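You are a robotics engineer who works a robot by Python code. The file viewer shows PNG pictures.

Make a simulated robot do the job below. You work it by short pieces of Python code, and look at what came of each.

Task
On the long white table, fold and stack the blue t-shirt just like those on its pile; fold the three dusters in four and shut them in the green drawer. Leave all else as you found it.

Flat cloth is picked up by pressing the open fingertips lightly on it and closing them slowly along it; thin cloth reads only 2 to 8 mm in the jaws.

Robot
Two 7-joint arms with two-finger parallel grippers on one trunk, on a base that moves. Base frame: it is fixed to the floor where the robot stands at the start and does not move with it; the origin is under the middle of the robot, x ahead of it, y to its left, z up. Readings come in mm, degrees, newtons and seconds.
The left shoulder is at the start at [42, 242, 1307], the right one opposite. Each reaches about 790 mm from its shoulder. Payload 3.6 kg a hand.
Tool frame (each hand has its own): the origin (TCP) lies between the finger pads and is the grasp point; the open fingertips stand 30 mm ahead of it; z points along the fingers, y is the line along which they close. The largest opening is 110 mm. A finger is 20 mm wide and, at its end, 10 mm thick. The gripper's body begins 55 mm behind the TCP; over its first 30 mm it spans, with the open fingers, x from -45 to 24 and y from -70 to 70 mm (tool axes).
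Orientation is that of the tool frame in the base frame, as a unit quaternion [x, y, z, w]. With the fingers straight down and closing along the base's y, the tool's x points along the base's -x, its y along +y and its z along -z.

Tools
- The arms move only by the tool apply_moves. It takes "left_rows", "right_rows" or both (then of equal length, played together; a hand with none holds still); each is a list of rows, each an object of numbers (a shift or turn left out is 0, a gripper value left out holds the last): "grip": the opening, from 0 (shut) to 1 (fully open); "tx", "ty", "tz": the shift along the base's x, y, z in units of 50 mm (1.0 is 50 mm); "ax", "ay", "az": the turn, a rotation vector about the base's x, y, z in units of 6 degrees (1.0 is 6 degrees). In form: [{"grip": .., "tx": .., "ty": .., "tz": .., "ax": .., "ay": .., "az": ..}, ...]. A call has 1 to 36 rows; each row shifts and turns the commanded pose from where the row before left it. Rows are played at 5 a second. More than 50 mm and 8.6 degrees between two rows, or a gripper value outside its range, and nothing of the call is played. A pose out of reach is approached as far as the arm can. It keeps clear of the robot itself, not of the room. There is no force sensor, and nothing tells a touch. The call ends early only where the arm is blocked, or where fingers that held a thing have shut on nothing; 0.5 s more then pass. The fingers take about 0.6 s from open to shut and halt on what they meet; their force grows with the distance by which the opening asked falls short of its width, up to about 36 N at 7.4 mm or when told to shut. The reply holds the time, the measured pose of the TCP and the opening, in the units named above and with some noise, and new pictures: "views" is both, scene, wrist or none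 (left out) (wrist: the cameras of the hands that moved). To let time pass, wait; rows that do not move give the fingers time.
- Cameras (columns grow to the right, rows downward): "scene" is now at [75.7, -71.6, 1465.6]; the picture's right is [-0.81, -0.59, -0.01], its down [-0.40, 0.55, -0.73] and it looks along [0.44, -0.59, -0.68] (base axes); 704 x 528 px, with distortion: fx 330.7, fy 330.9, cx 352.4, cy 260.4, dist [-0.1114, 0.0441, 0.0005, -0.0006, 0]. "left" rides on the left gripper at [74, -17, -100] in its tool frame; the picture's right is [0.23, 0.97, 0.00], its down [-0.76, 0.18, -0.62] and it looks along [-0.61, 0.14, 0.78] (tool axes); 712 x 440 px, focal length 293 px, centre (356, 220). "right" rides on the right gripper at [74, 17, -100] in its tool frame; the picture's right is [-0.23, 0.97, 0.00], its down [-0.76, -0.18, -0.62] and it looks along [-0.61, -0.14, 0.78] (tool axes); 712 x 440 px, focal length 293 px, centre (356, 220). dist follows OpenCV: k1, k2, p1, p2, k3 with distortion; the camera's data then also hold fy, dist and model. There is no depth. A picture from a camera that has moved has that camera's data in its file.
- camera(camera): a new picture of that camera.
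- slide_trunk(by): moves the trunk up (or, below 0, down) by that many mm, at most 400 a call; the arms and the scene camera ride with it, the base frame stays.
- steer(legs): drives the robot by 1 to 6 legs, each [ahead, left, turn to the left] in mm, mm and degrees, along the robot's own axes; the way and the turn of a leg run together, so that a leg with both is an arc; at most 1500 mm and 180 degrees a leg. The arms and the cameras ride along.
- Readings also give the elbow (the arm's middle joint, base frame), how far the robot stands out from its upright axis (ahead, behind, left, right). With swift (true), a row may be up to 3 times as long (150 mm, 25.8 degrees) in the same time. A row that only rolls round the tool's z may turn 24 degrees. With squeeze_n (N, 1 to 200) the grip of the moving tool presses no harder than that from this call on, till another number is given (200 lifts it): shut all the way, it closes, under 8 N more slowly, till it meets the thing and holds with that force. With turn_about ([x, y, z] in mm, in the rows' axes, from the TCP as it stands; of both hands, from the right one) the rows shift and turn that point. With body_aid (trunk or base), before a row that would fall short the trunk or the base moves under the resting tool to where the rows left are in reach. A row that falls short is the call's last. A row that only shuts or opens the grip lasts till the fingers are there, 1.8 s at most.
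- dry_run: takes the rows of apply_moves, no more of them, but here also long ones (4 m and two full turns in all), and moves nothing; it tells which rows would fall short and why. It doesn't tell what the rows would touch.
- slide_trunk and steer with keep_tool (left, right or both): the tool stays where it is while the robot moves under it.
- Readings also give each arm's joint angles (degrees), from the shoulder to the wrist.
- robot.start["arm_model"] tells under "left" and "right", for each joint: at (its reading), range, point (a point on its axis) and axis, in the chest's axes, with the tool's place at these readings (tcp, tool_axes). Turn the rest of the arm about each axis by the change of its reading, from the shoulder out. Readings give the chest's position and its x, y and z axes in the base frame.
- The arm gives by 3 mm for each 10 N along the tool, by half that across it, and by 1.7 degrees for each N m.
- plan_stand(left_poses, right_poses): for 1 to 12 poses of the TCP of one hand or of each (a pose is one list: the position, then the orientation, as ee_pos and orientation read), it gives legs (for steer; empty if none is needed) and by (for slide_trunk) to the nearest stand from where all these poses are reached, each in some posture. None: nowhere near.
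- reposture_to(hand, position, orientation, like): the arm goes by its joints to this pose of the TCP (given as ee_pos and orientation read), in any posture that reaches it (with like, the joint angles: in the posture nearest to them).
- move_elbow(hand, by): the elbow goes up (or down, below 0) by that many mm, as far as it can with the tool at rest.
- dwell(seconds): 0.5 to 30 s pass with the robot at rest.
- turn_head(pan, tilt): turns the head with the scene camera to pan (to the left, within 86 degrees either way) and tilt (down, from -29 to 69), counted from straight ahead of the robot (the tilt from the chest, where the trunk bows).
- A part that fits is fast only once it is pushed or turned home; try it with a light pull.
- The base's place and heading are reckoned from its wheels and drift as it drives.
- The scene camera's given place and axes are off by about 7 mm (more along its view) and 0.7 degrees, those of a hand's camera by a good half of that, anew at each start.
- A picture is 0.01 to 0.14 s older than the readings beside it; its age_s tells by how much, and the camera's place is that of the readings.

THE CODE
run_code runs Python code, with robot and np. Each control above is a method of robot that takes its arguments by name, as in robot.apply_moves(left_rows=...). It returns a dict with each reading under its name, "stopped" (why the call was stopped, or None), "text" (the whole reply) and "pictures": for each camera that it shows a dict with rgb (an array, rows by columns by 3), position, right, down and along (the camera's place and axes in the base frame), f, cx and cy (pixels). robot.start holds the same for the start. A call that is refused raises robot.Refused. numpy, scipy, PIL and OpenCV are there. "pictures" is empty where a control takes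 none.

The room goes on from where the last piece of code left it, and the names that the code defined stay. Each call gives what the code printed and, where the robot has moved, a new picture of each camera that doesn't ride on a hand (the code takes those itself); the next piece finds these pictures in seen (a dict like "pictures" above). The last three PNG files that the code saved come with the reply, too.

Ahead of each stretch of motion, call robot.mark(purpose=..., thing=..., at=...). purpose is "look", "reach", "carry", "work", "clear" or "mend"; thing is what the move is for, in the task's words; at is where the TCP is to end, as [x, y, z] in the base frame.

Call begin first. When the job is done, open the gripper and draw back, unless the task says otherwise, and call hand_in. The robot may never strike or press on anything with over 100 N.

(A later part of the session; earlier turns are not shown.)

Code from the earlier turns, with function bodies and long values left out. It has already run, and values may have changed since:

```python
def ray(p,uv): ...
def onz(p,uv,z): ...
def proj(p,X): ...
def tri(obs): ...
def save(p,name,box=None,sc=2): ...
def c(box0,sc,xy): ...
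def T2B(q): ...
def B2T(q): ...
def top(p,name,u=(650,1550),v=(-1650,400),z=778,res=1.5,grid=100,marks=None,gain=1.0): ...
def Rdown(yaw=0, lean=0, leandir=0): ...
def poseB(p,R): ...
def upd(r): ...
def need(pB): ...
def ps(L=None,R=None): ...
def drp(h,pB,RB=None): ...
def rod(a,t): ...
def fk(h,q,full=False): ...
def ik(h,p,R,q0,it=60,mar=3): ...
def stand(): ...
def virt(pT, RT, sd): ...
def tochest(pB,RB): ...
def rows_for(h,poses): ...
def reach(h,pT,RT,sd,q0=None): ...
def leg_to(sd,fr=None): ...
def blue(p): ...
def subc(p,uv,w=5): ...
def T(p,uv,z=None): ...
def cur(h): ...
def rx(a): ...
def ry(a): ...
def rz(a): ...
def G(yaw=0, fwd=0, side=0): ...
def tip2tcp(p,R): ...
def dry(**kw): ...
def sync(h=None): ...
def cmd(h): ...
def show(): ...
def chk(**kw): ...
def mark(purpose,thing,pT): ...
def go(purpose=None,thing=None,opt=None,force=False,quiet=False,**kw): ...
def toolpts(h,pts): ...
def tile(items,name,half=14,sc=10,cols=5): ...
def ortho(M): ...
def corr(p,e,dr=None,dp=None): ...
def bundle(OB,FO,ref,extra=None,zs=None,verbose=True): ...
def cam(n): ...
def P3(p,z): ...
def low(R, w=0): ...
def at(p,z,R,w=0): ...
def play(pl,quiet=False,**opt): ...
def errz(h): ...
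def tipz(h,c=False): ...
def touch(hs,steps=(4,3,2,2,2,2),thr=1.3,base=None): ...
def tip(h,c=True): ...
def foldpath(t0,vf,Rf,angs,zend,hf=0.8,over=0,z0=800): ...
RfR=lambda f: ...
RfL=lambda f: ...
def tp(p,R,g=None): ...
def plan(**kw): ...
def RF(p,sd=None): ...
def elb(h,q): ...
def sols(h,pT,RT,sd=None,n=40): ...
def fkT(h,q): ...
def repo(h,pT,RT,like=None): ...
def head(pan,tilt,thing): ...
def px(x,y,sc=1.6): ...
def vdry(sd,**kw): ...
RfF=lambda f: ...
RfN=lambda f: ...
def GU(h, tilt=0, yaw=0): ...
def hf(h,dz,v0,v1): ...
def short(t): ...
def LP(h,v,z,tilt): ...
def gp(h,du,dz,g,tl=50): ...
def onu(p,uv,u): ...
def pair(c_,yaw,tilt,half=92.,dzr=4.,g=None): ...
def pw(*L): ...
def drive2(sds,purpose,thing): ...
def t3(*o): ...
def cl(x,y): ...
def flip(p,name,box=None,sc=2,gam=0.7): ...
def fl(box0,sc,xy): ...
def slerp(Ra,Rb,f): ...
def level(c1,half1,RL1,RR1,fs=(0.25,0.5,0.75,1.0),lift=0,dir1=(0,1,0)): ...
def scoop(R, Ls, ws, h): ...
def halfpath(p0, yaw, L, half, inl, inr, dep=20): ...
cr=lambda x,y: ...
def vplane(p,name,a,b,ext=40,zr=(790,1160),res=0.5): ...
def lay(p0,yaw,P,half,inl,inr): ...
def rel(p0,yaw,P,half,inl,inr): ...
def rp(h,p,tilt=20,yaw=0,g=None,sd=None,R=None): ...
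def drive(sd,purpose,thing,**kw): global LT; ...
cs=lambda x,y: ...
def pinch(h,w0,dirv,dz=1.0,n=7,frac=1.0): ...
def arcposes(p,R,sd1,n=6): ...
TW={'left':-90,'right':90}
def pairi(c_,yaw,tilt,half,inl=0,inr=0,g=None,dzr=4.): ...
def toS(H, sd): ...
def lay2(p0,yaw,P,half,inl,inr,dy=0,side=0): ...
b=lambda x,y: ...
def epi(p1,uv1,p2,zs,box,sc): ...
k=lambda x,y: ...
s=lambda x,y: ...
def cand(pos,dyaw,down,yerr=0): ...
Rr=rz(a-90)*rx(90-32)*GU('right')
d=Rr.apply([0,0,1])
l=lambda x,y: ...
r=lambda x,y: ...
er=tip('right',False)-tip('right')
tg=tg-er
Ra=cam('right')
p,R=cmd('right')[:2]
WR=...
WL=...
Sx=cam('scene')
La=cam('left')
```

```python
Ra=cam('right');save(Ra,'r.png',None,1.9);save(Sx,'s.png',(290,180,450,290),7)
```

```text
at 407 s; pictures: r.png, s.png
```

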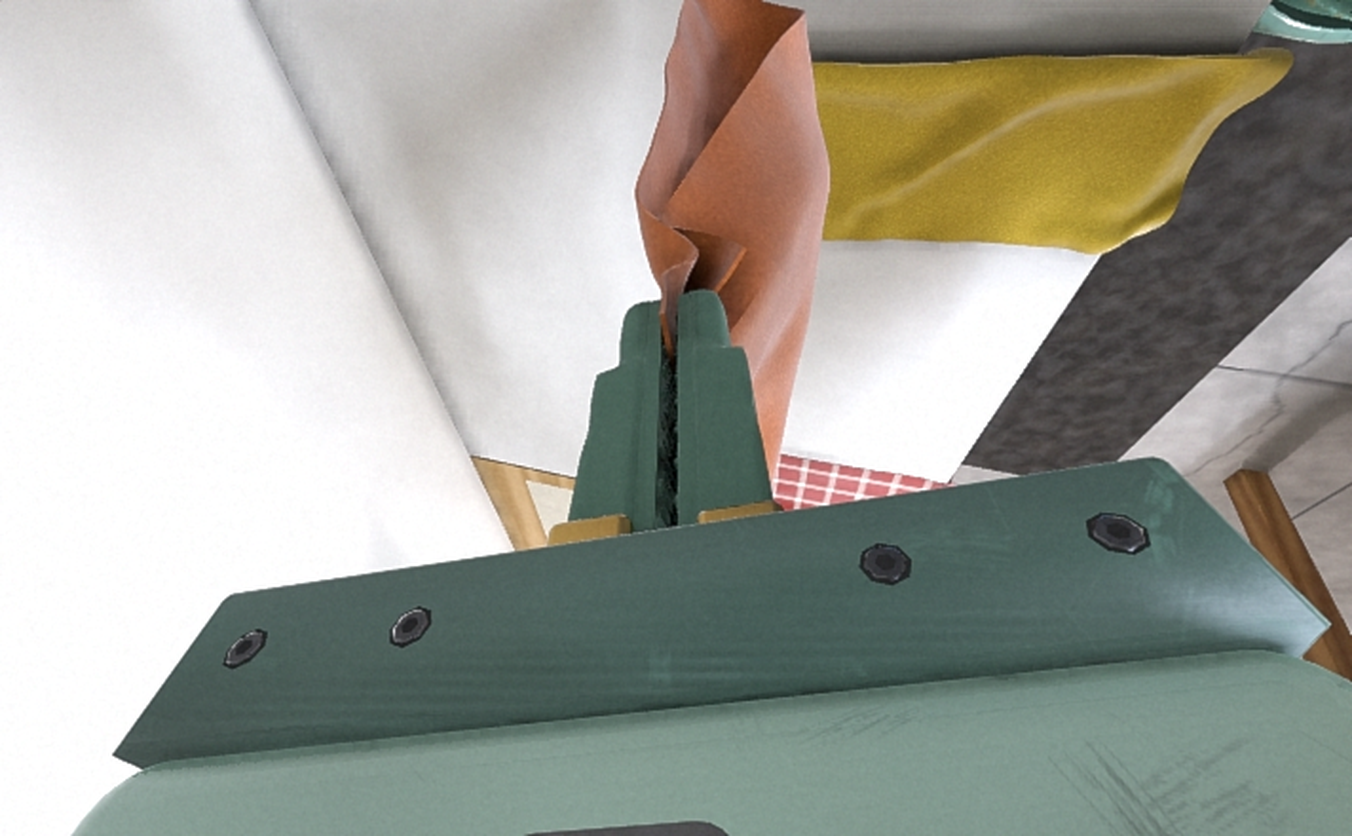

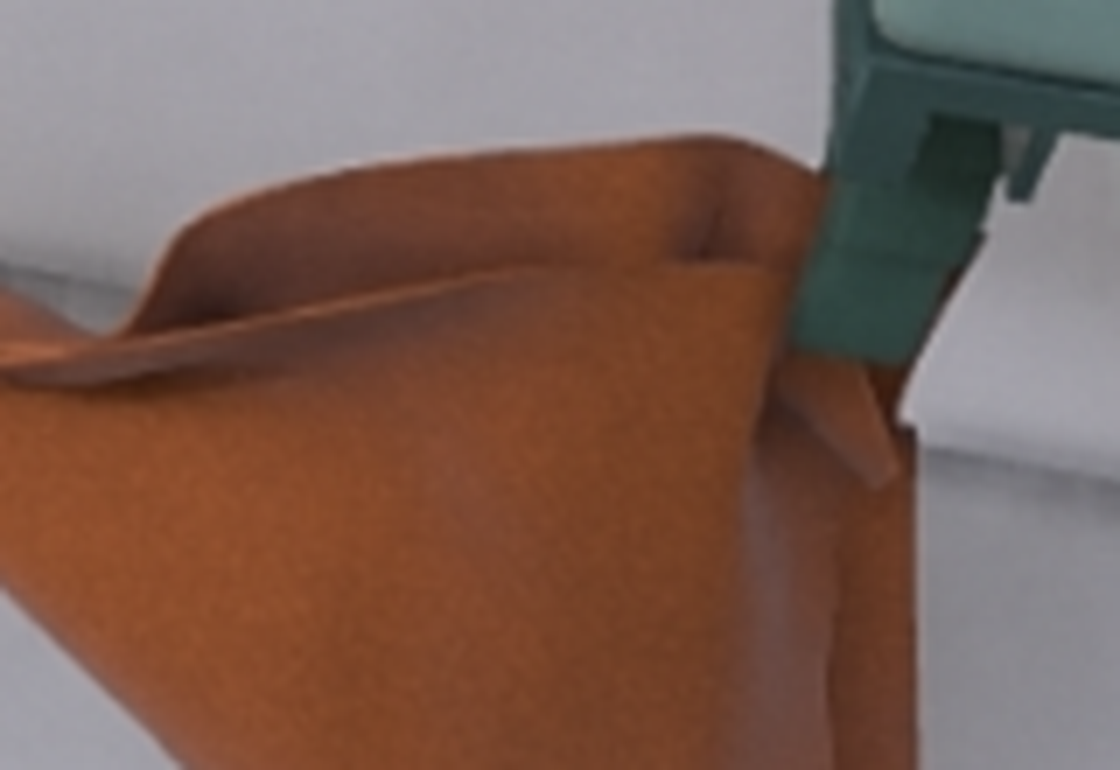

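```python
save(Ra,'r.png',(315,90,425,200),9.5);La=cam('left');save(La,'l.png',(0,100,340,280),3.6)
```

```text
at 407 s; pictures: r.png, l.png
```

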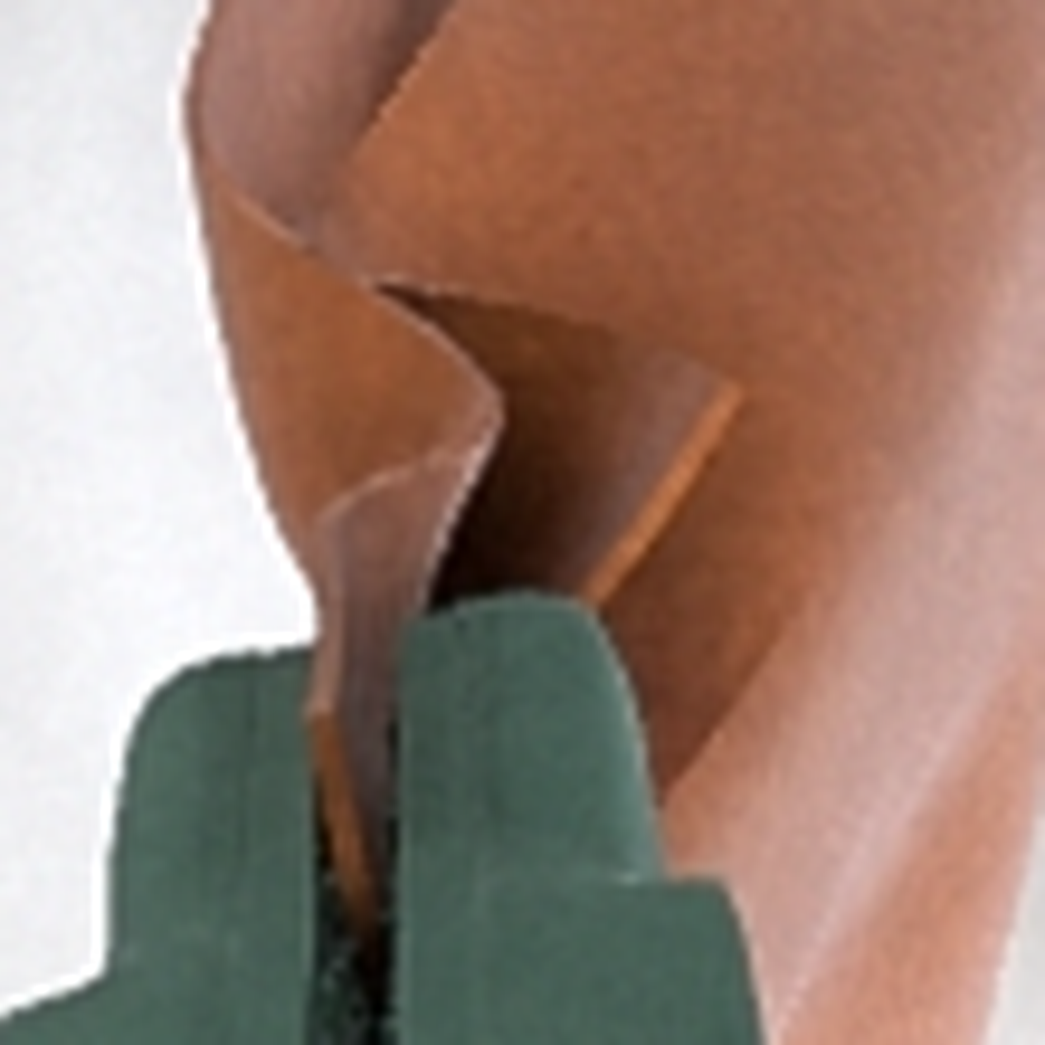

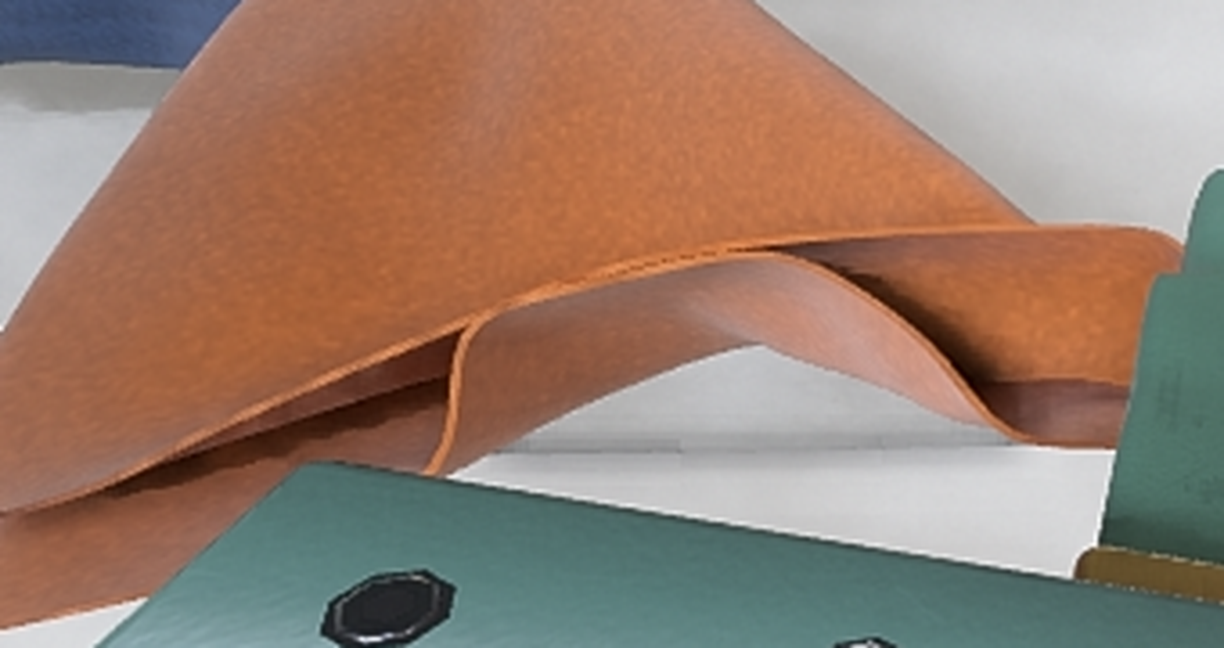

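```python
tl,tr=tip('left'),tip('right');e_=(tr-tl)/np.linalg.norm(tr-tl)
go('mend','orange duster: free the nipped hem',opt=dict(squeeze_n=3),right=[tp(tr+e_*2,rz(14)*ry(-16)*rx(6)*G(90),0),tp(tr+e_*19,rz(14)*ry(-16)*rx(-7)*G(90),0)],step=5,nmin=6)
Sx=cam('scene');save(Sx,'s.png',(180,150,470,400),3.6);La=cam('left');save(La,'l.png',None,1.4);Ra=cam('right');save(Ra,'r.png',(270,40,470,240),4.5)
```

```text
left at [ 908.1 -141.3 1187.6] err [ 3.1  0.4 -1.5] ang 0.4 w 1.9 q [ 121   56  -88  116  140 -120   82] elb [ 682.   71. 1292.]
right at [ 965.1 -382.7 1192.6] err [ 1.5  2.2 -0.3] ang 0.3 w 2.7 q [ 116    7  -83   89  138 -129   32] elb [ 893. -644. 1316.]
at 409 s; pictures: scene, s.png, l.png, r.png
```

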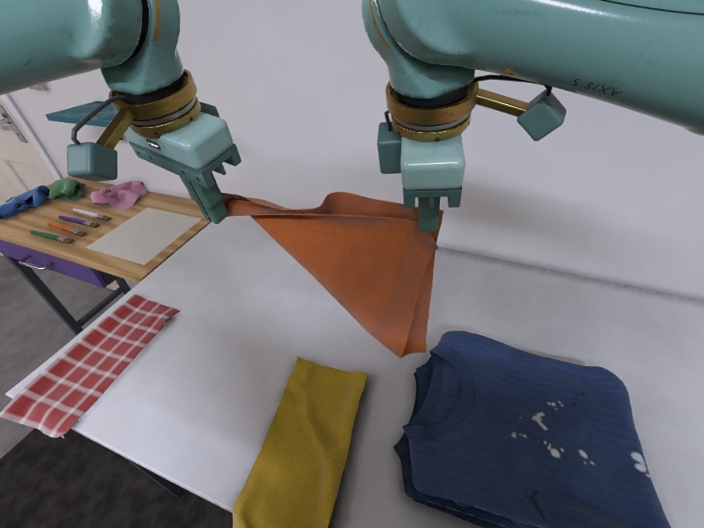

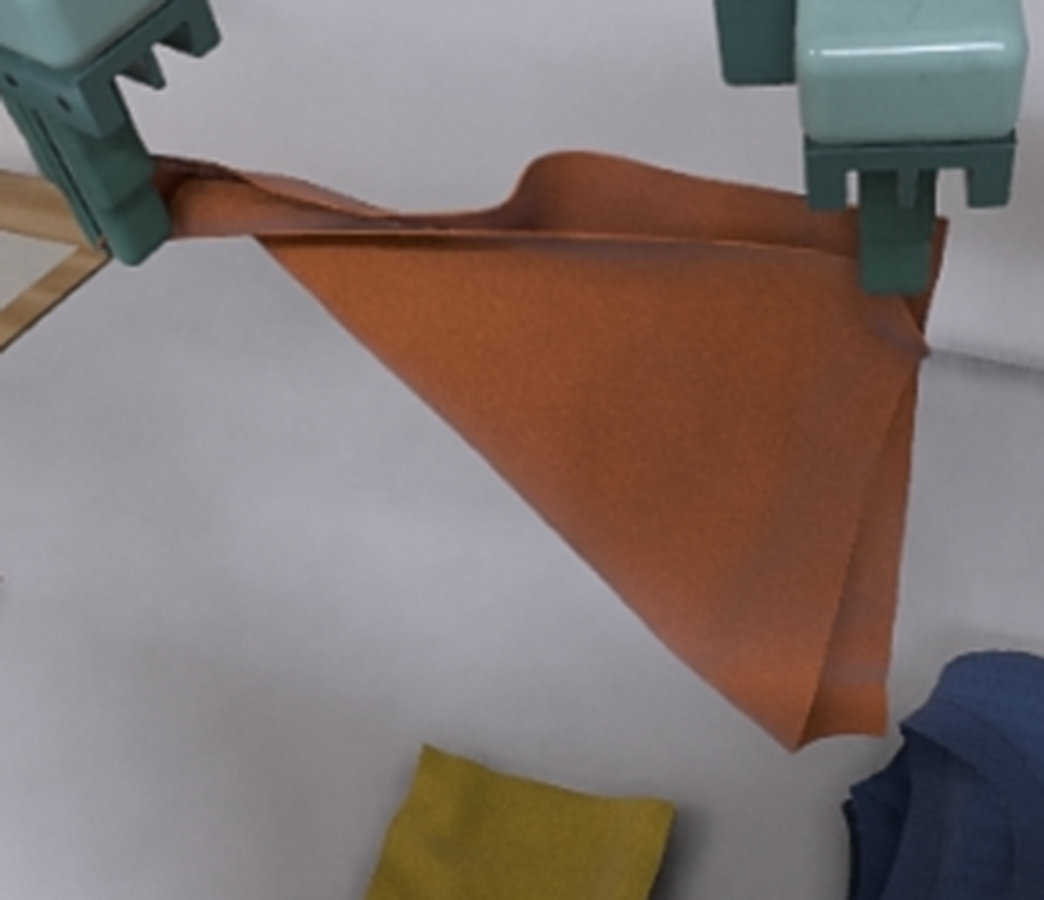

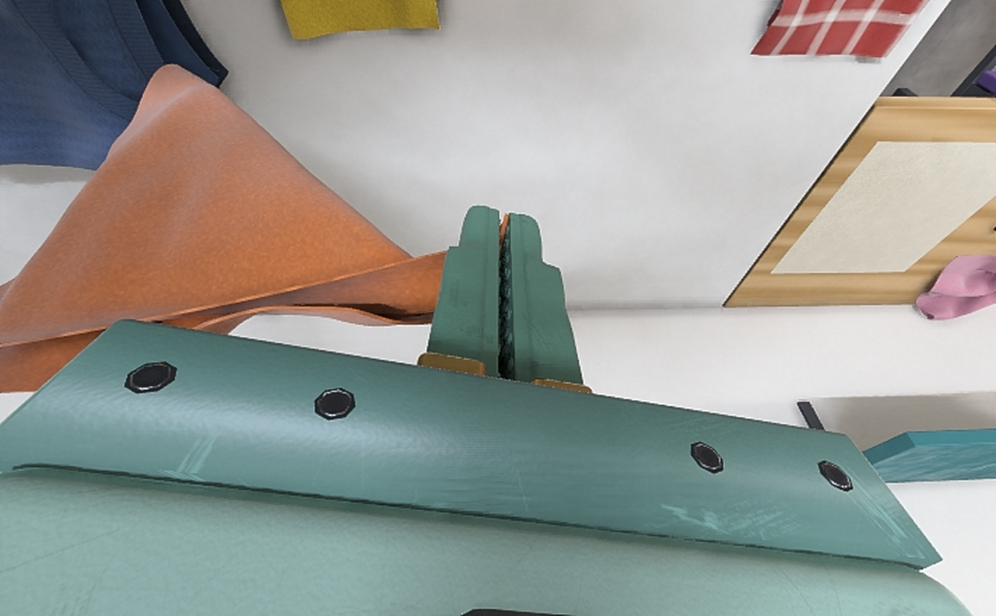

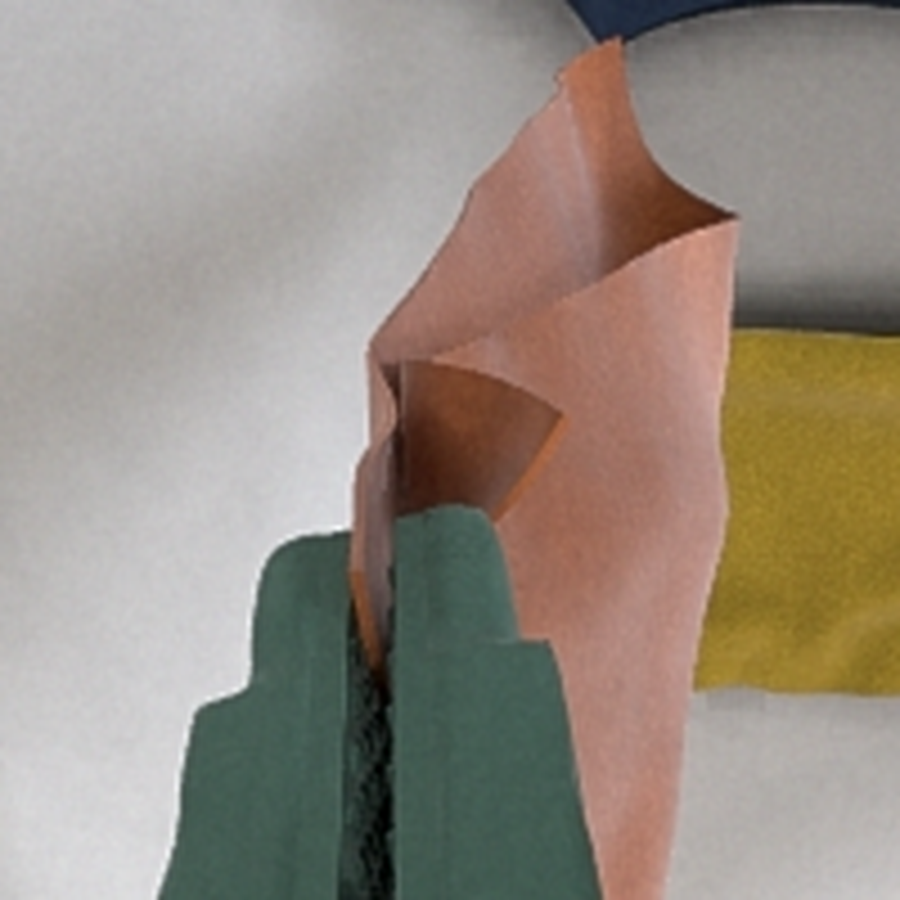

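```python
tr=tip('right')
go(opt=dict(squeeze_n=3),right=[tp(tr+e_*12,rz(14)*ry(-16)*rx(-12)*G(90),0)],step=3,nmin=4)
Sx=cam('scene');save(Sx,'s.png',(180,150,470,400),3.6);La=cam('left');save(La,'l.png',None,1.4);Ra=cam('right');save(Ra,'r.png',(270,40,470,240),4.5)
```

```text
left at [ 908.2 -140.8 1187.2] err [ 3.2  1.  -1.9] ang 0.4 w 1.9 q [ 121   56  -89  116  140 -120   82] elb [ 682.   71. 1292.]
right at [ 968.5 -392.1 1192.5] err [ 2.5  1.9 -0.2] ang 0.3 w 2.2 q [ 119    6  -87   88  141 -131   33] elb [ 888. -640. 1328.]
at 412 s; pictures: scene, s.png, l.png, r.png
```

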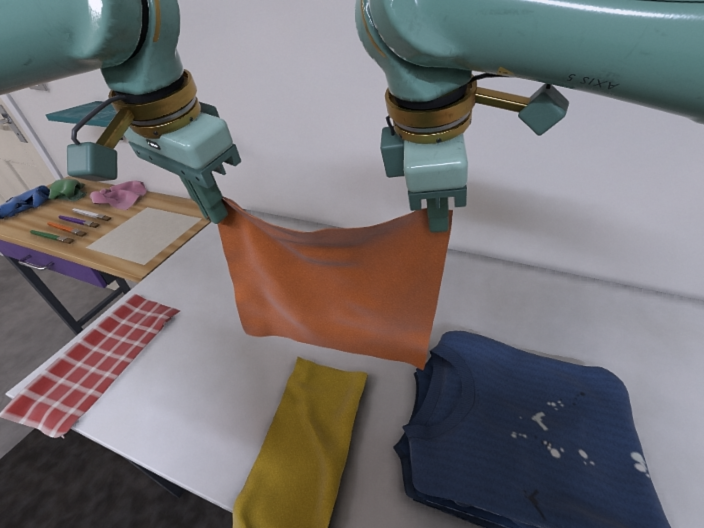

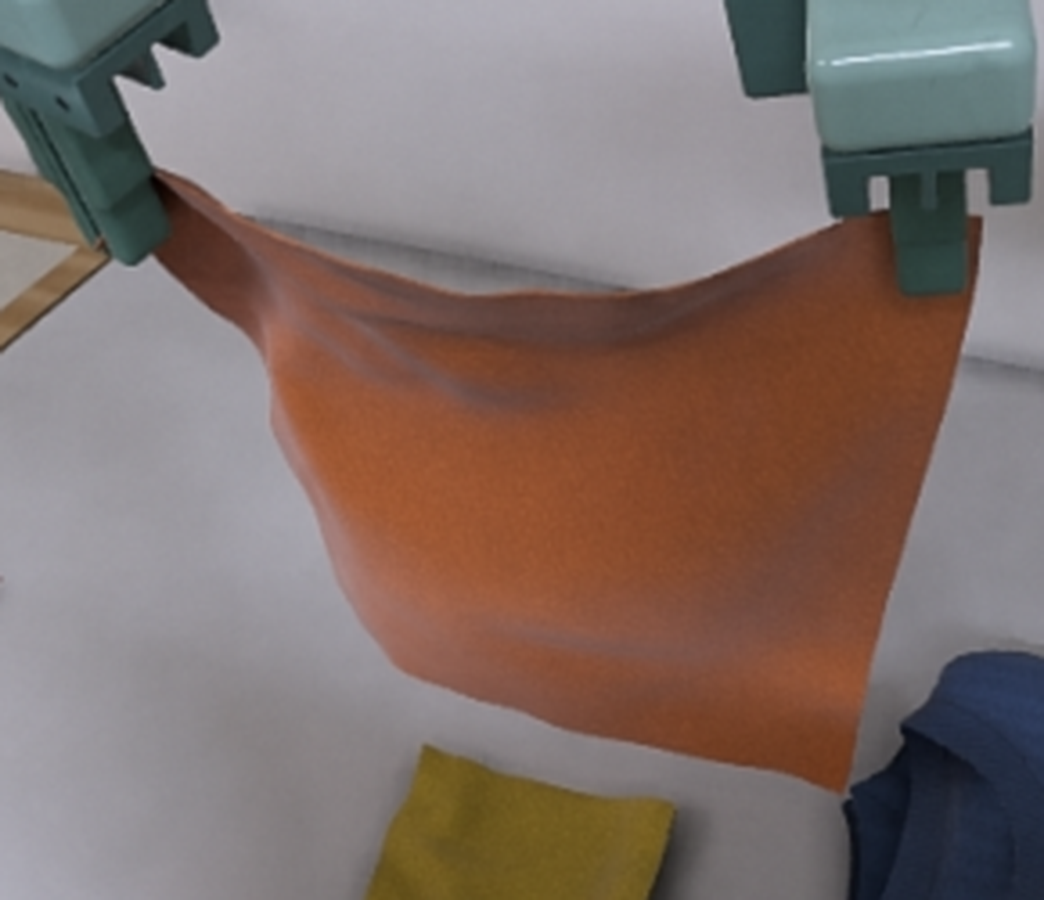

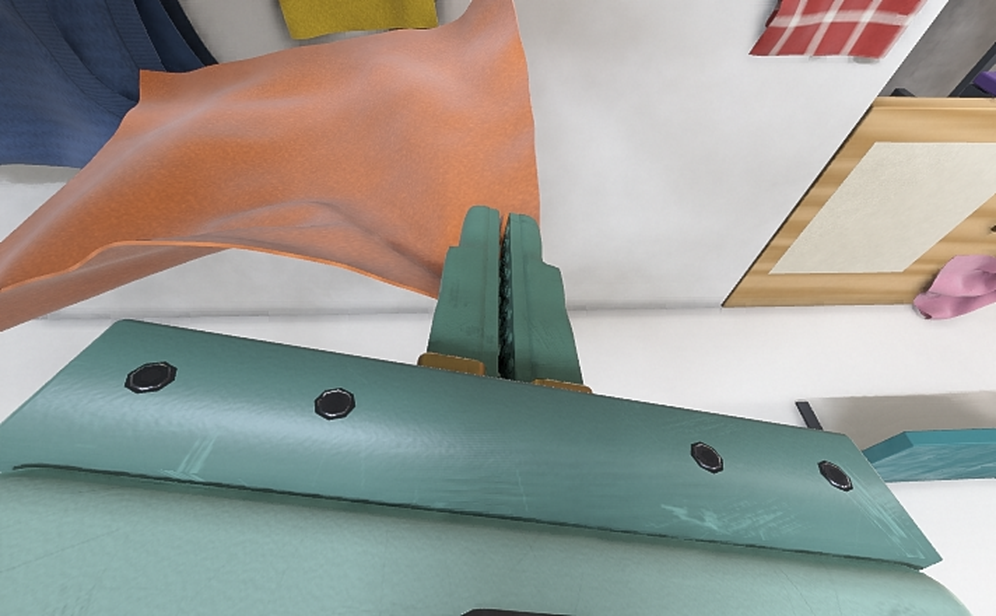

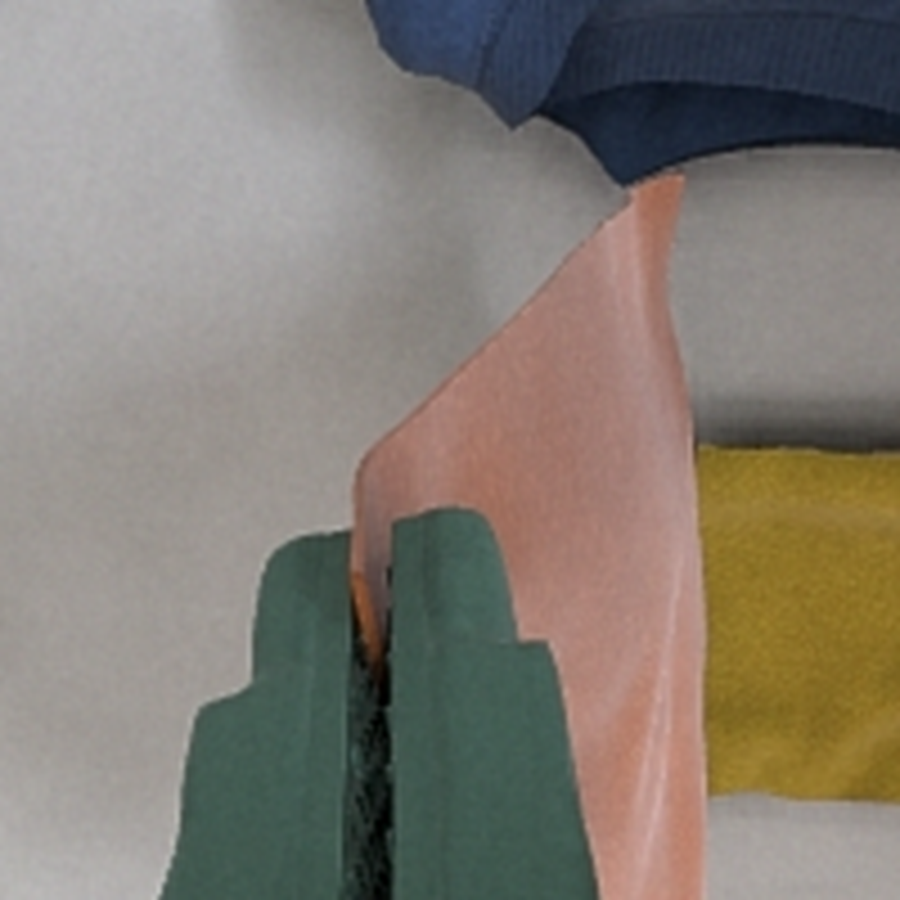

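```python
TW['left']=-80
s_=stand();cc=RF(np.array([480,-15,1160.]),s_)
H=[pairi(cc,s_[2]+12,12,138,-10,-4)]
print(cc,chk(**pw(*H)))
go('carry','orange duster: to its place at the table edge',opt=dict(squeeze_n=200),**pw(*H),step=20,astep=7)
Sx=cam('scene');save(Sx,'s.png',(180,120,500,420),3.2);vplane(Sx,'t.png',tip('left'),tip('right'),ext=70,zr=(840,1220),res=0.45)
```

```text
[ 981.8 -395.4 1160. ] ('every row is in reach', 8)
left at [ 933.  -271.6 1187.5] err [ 2.2  1.  -1.4] ang 0.5 w 1.9 q [ 119   27  -88  103  150 -134   59] elb [ 787.  -44. 1323.]
right at [1023.4 -522.7 1193.6] err [1.3 2.6 0.3] ang 0.4 w 1.9 q [ 109   30  -75   95  140 -135   13] elb [ 892. -766. 1277.]
at 418 s; pictures: scene, s.png, t.png
```

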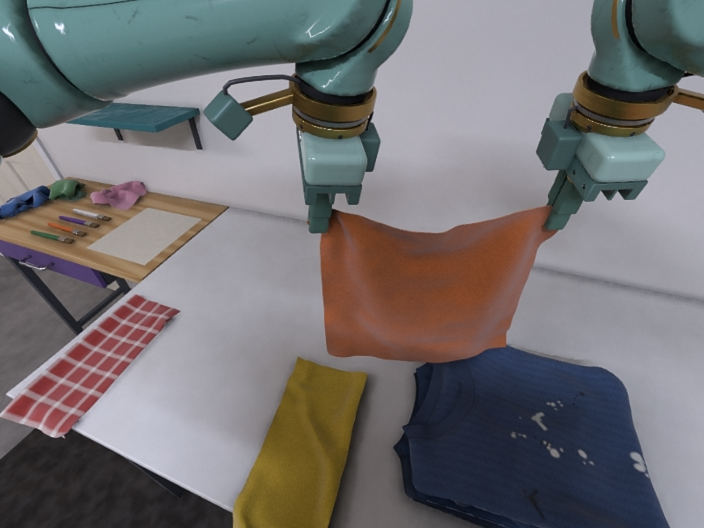

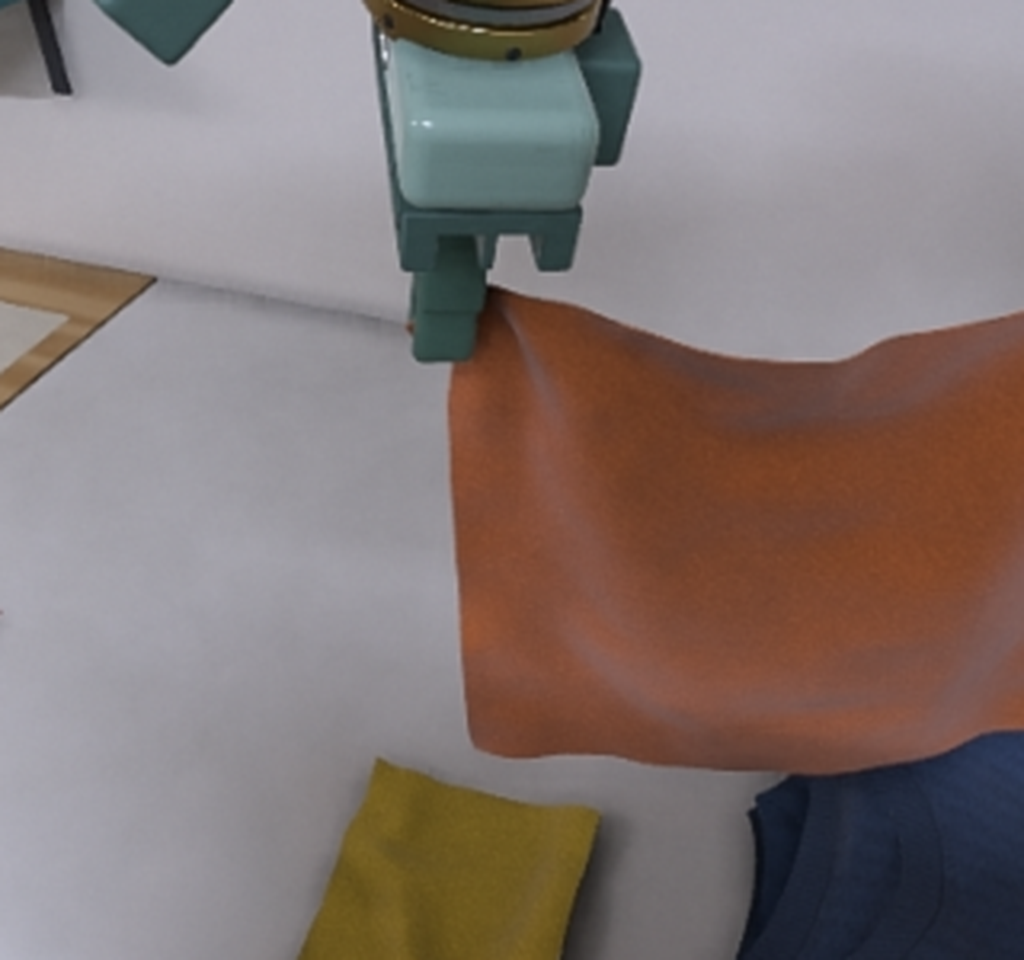

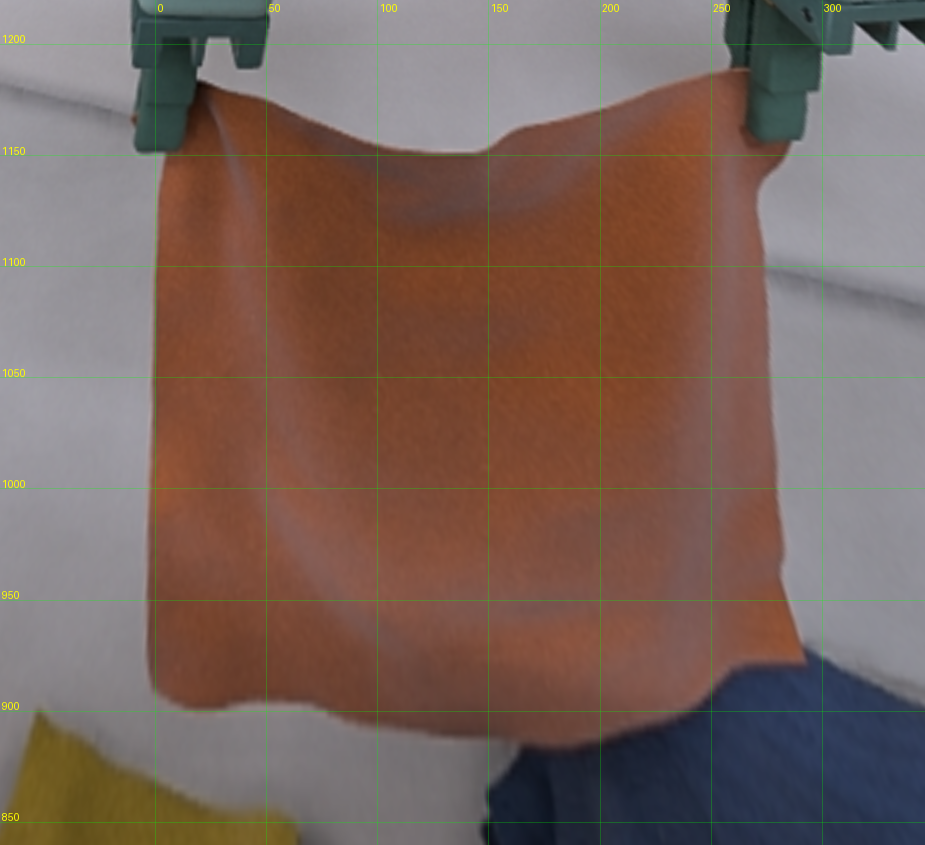

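```python
Sx=drive((508,-432,60),'carry','orange duster: to its place at the table edge')
Sx=head(-8,52,'orange duster');save(Sx,'s.png',None,1.6);top(Sx,'t2.png',u=(600,1100),v=(-400,250),z=800,res=0.7,grid=50);print(tip('left'),tip('right'))
```

```text
['stands out: [550.0, 320.0, 400.0, 450.0]'] None stand [ 503.8 -427.5   61.3]
[ 619.2   27.8 1158.4] [ 882.4  -50.1 1164.7]
at 423 s; pictures: scene, s.png, t2.png
```

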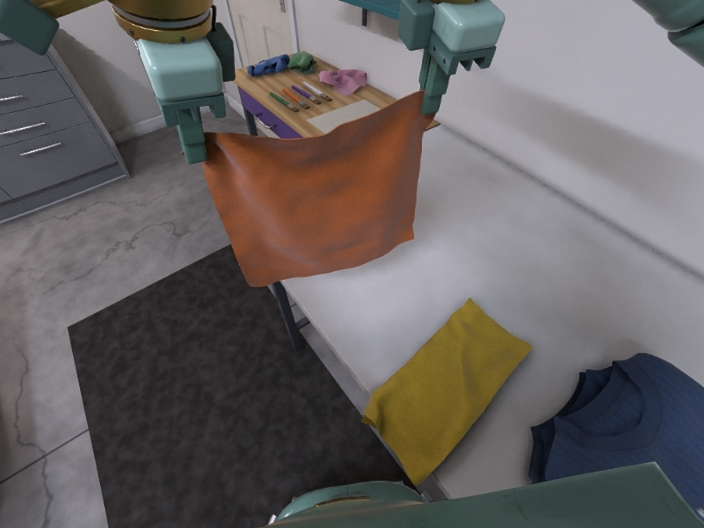

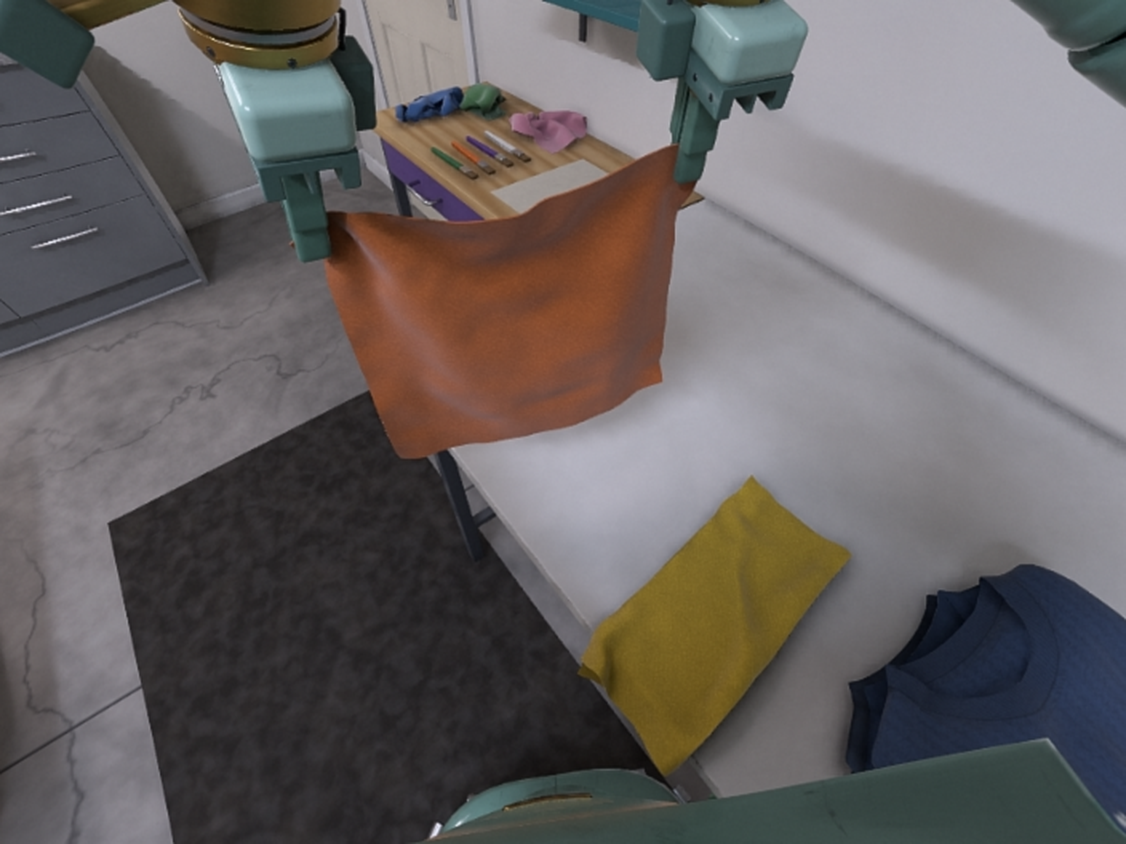

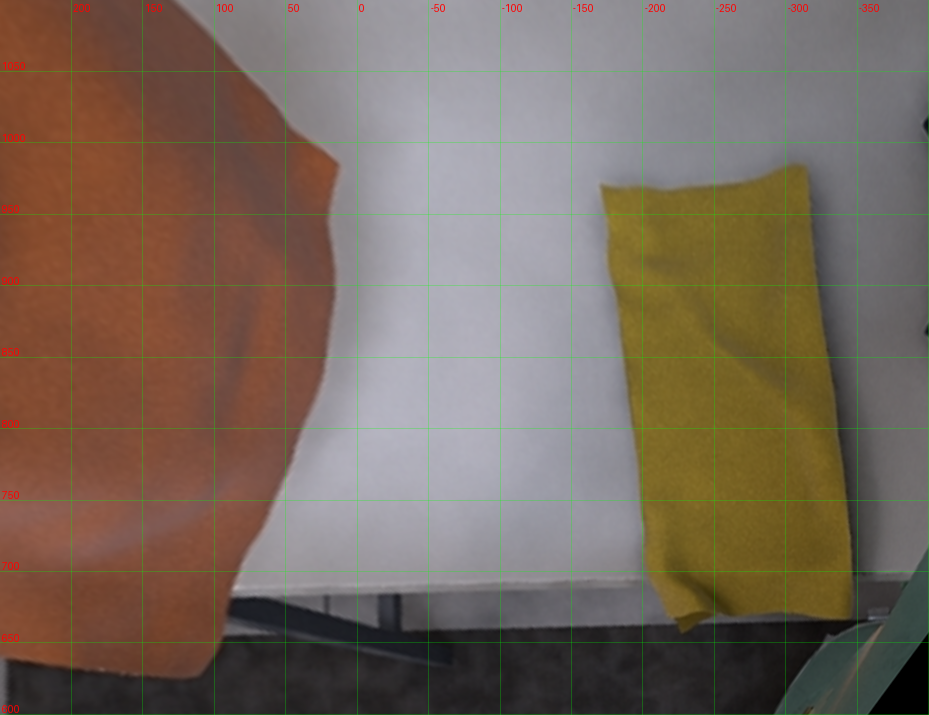

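```python
H=[pairi((790,-75,1135),82,11,141,-12,-6)]+lay((820,-98),91.2,[(-35,292,10),(-12,255,8),(60,215,5),(135,158,4),(158,122,4)],143,-13,-6)
print(chk(**pw(*H)))
go('work','orange duster: first fold',**pw(*H),step=32)
Sx=cam('scene');Ra=cam('right');La=cam('left');save(La,'l.png',None,1.4);save(Sx,'s.png',(230,120,530,400),3.6);top(Sx,'t.png',u=(620,1060),v=(-200,150),z=800,res=0.45,grid=50,gain=1.2);
```

```text
('every row is in reach', 13)
left at [682.   55.  950.8] err [ 1.5 -0.1 -0.4] ang 0.3 w 1.9 q [  91   11  -97   74  122 -116   52] elb [ 446.   32. 1176.]
right at [958.9  60.5 954.5] err [ 2.3 -0.3 -1.3] ang 0.4 w 1.9 q [  79    9  -60   42   88 -109  -57] elb [ 914. -232. 1131.]
at 427 s; pictures: scene, l.png, s.png, t.png
```

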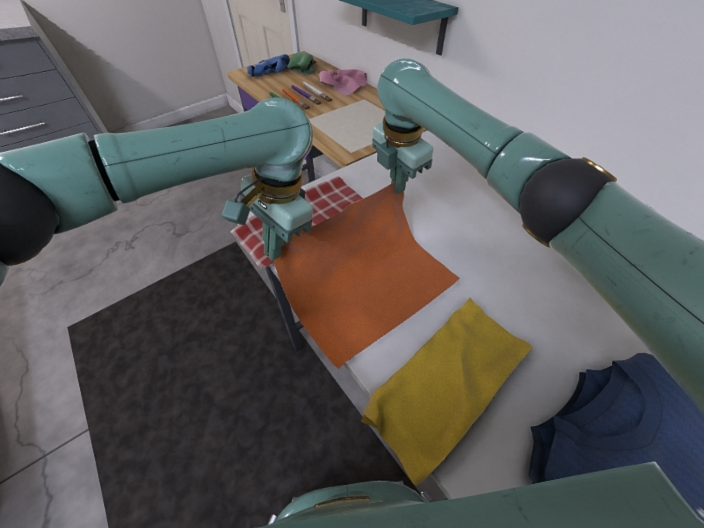

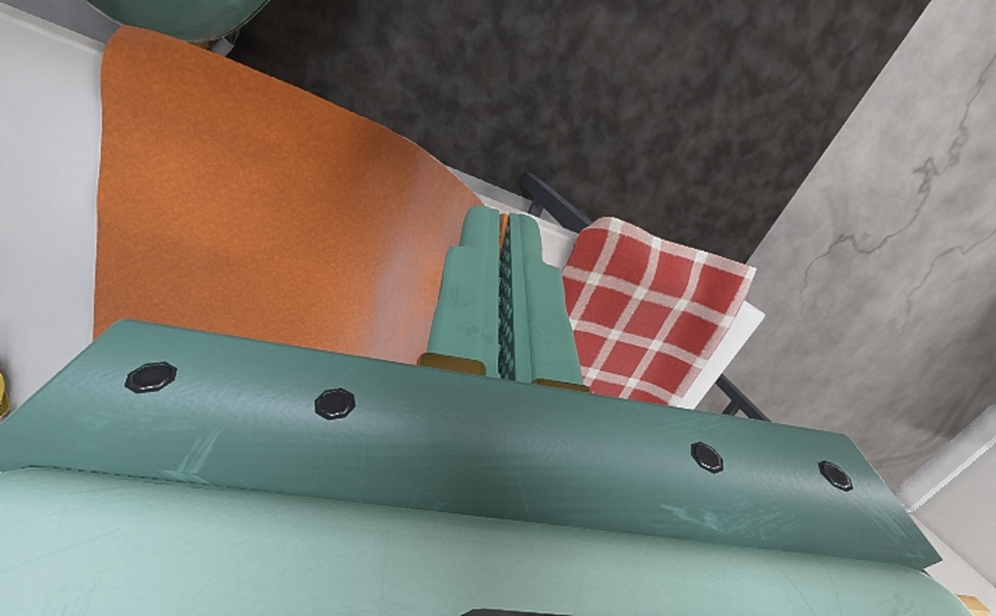

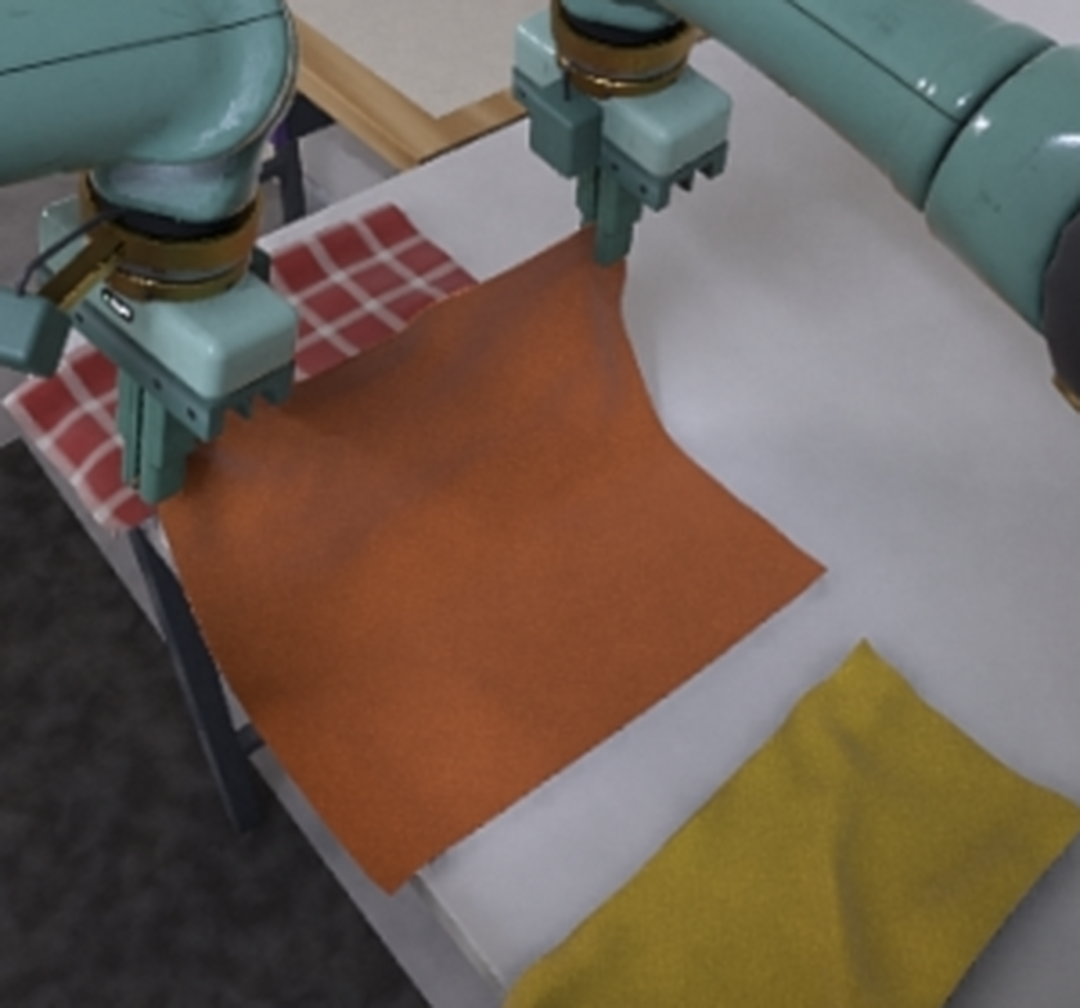

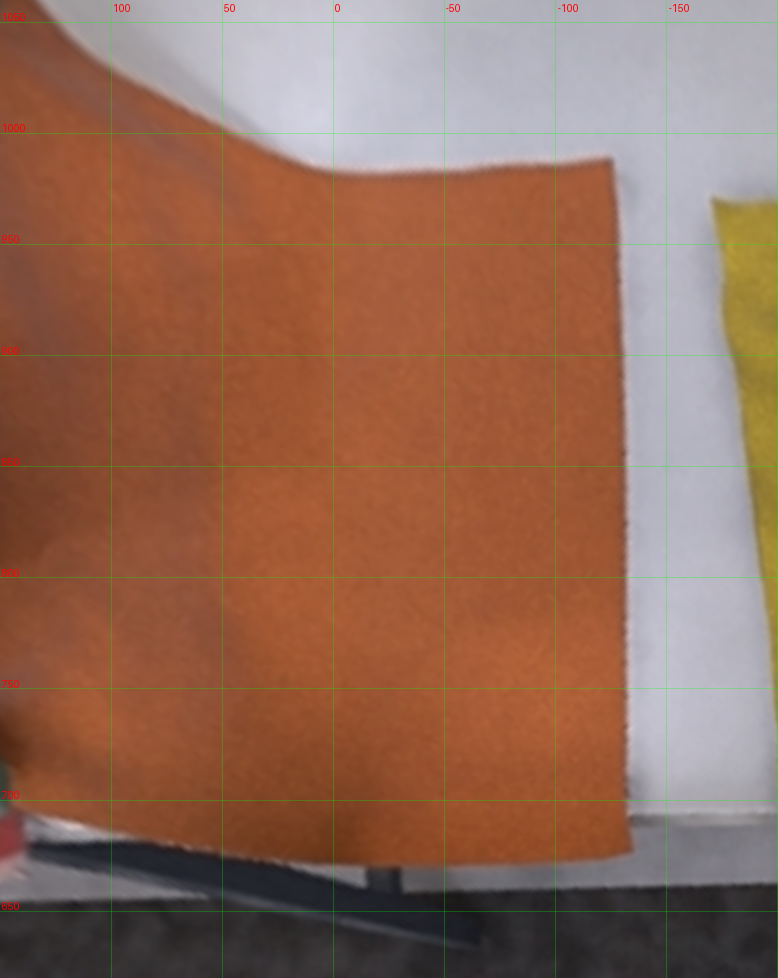

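```python
H=lay2((824,-130),91.3,[(155,108,8,None,0),(110,80,15,None,0.6),(66,48,22,None,1),(32,24,27,None,1)],144,-10,-5,dy=1.6)
Hn=lay2((824,-130),91.3,[(22,14,28,None),(22,16,25,14),(20,18,21,26),(6,15,14,26),(-12,14,7,26),(-24,45,3,30),(-20,110,0,40)],144,-10,-5,dy=1.6)
print(chk(**pw(*(H+Hn))))
go(**pw(*H),step=22)
Sx=cam('scene');Ra=cam('right');La=cam('left');save(Ra,'r.png',None,1.4);save(La,'l.png',None,1.4);top(Sx,'t.png',u=(620,1060),v=(-200,150),z=803,res=0.45,grid=50,gain=1.2);
```

```text
('every row is in reach', 12)
left at [ 687.6 -118.3  850.6] err [2.3 0.2 0.3] ang 0.3 w 1.9 q [  86   -8 -117   93  104 -113  100] elb [ 528.  -28. 1138.]
right at [ 966.7 -104.7  853.1] err [ 1.6 -0.3 -1.5] ang 0.1 w 1.9 q [ 42  49 -53 103  66 -76 -53] elb [1010. -467. 1038.]
at 431 s; pictures: scene, r.png, l.png, t.png
```

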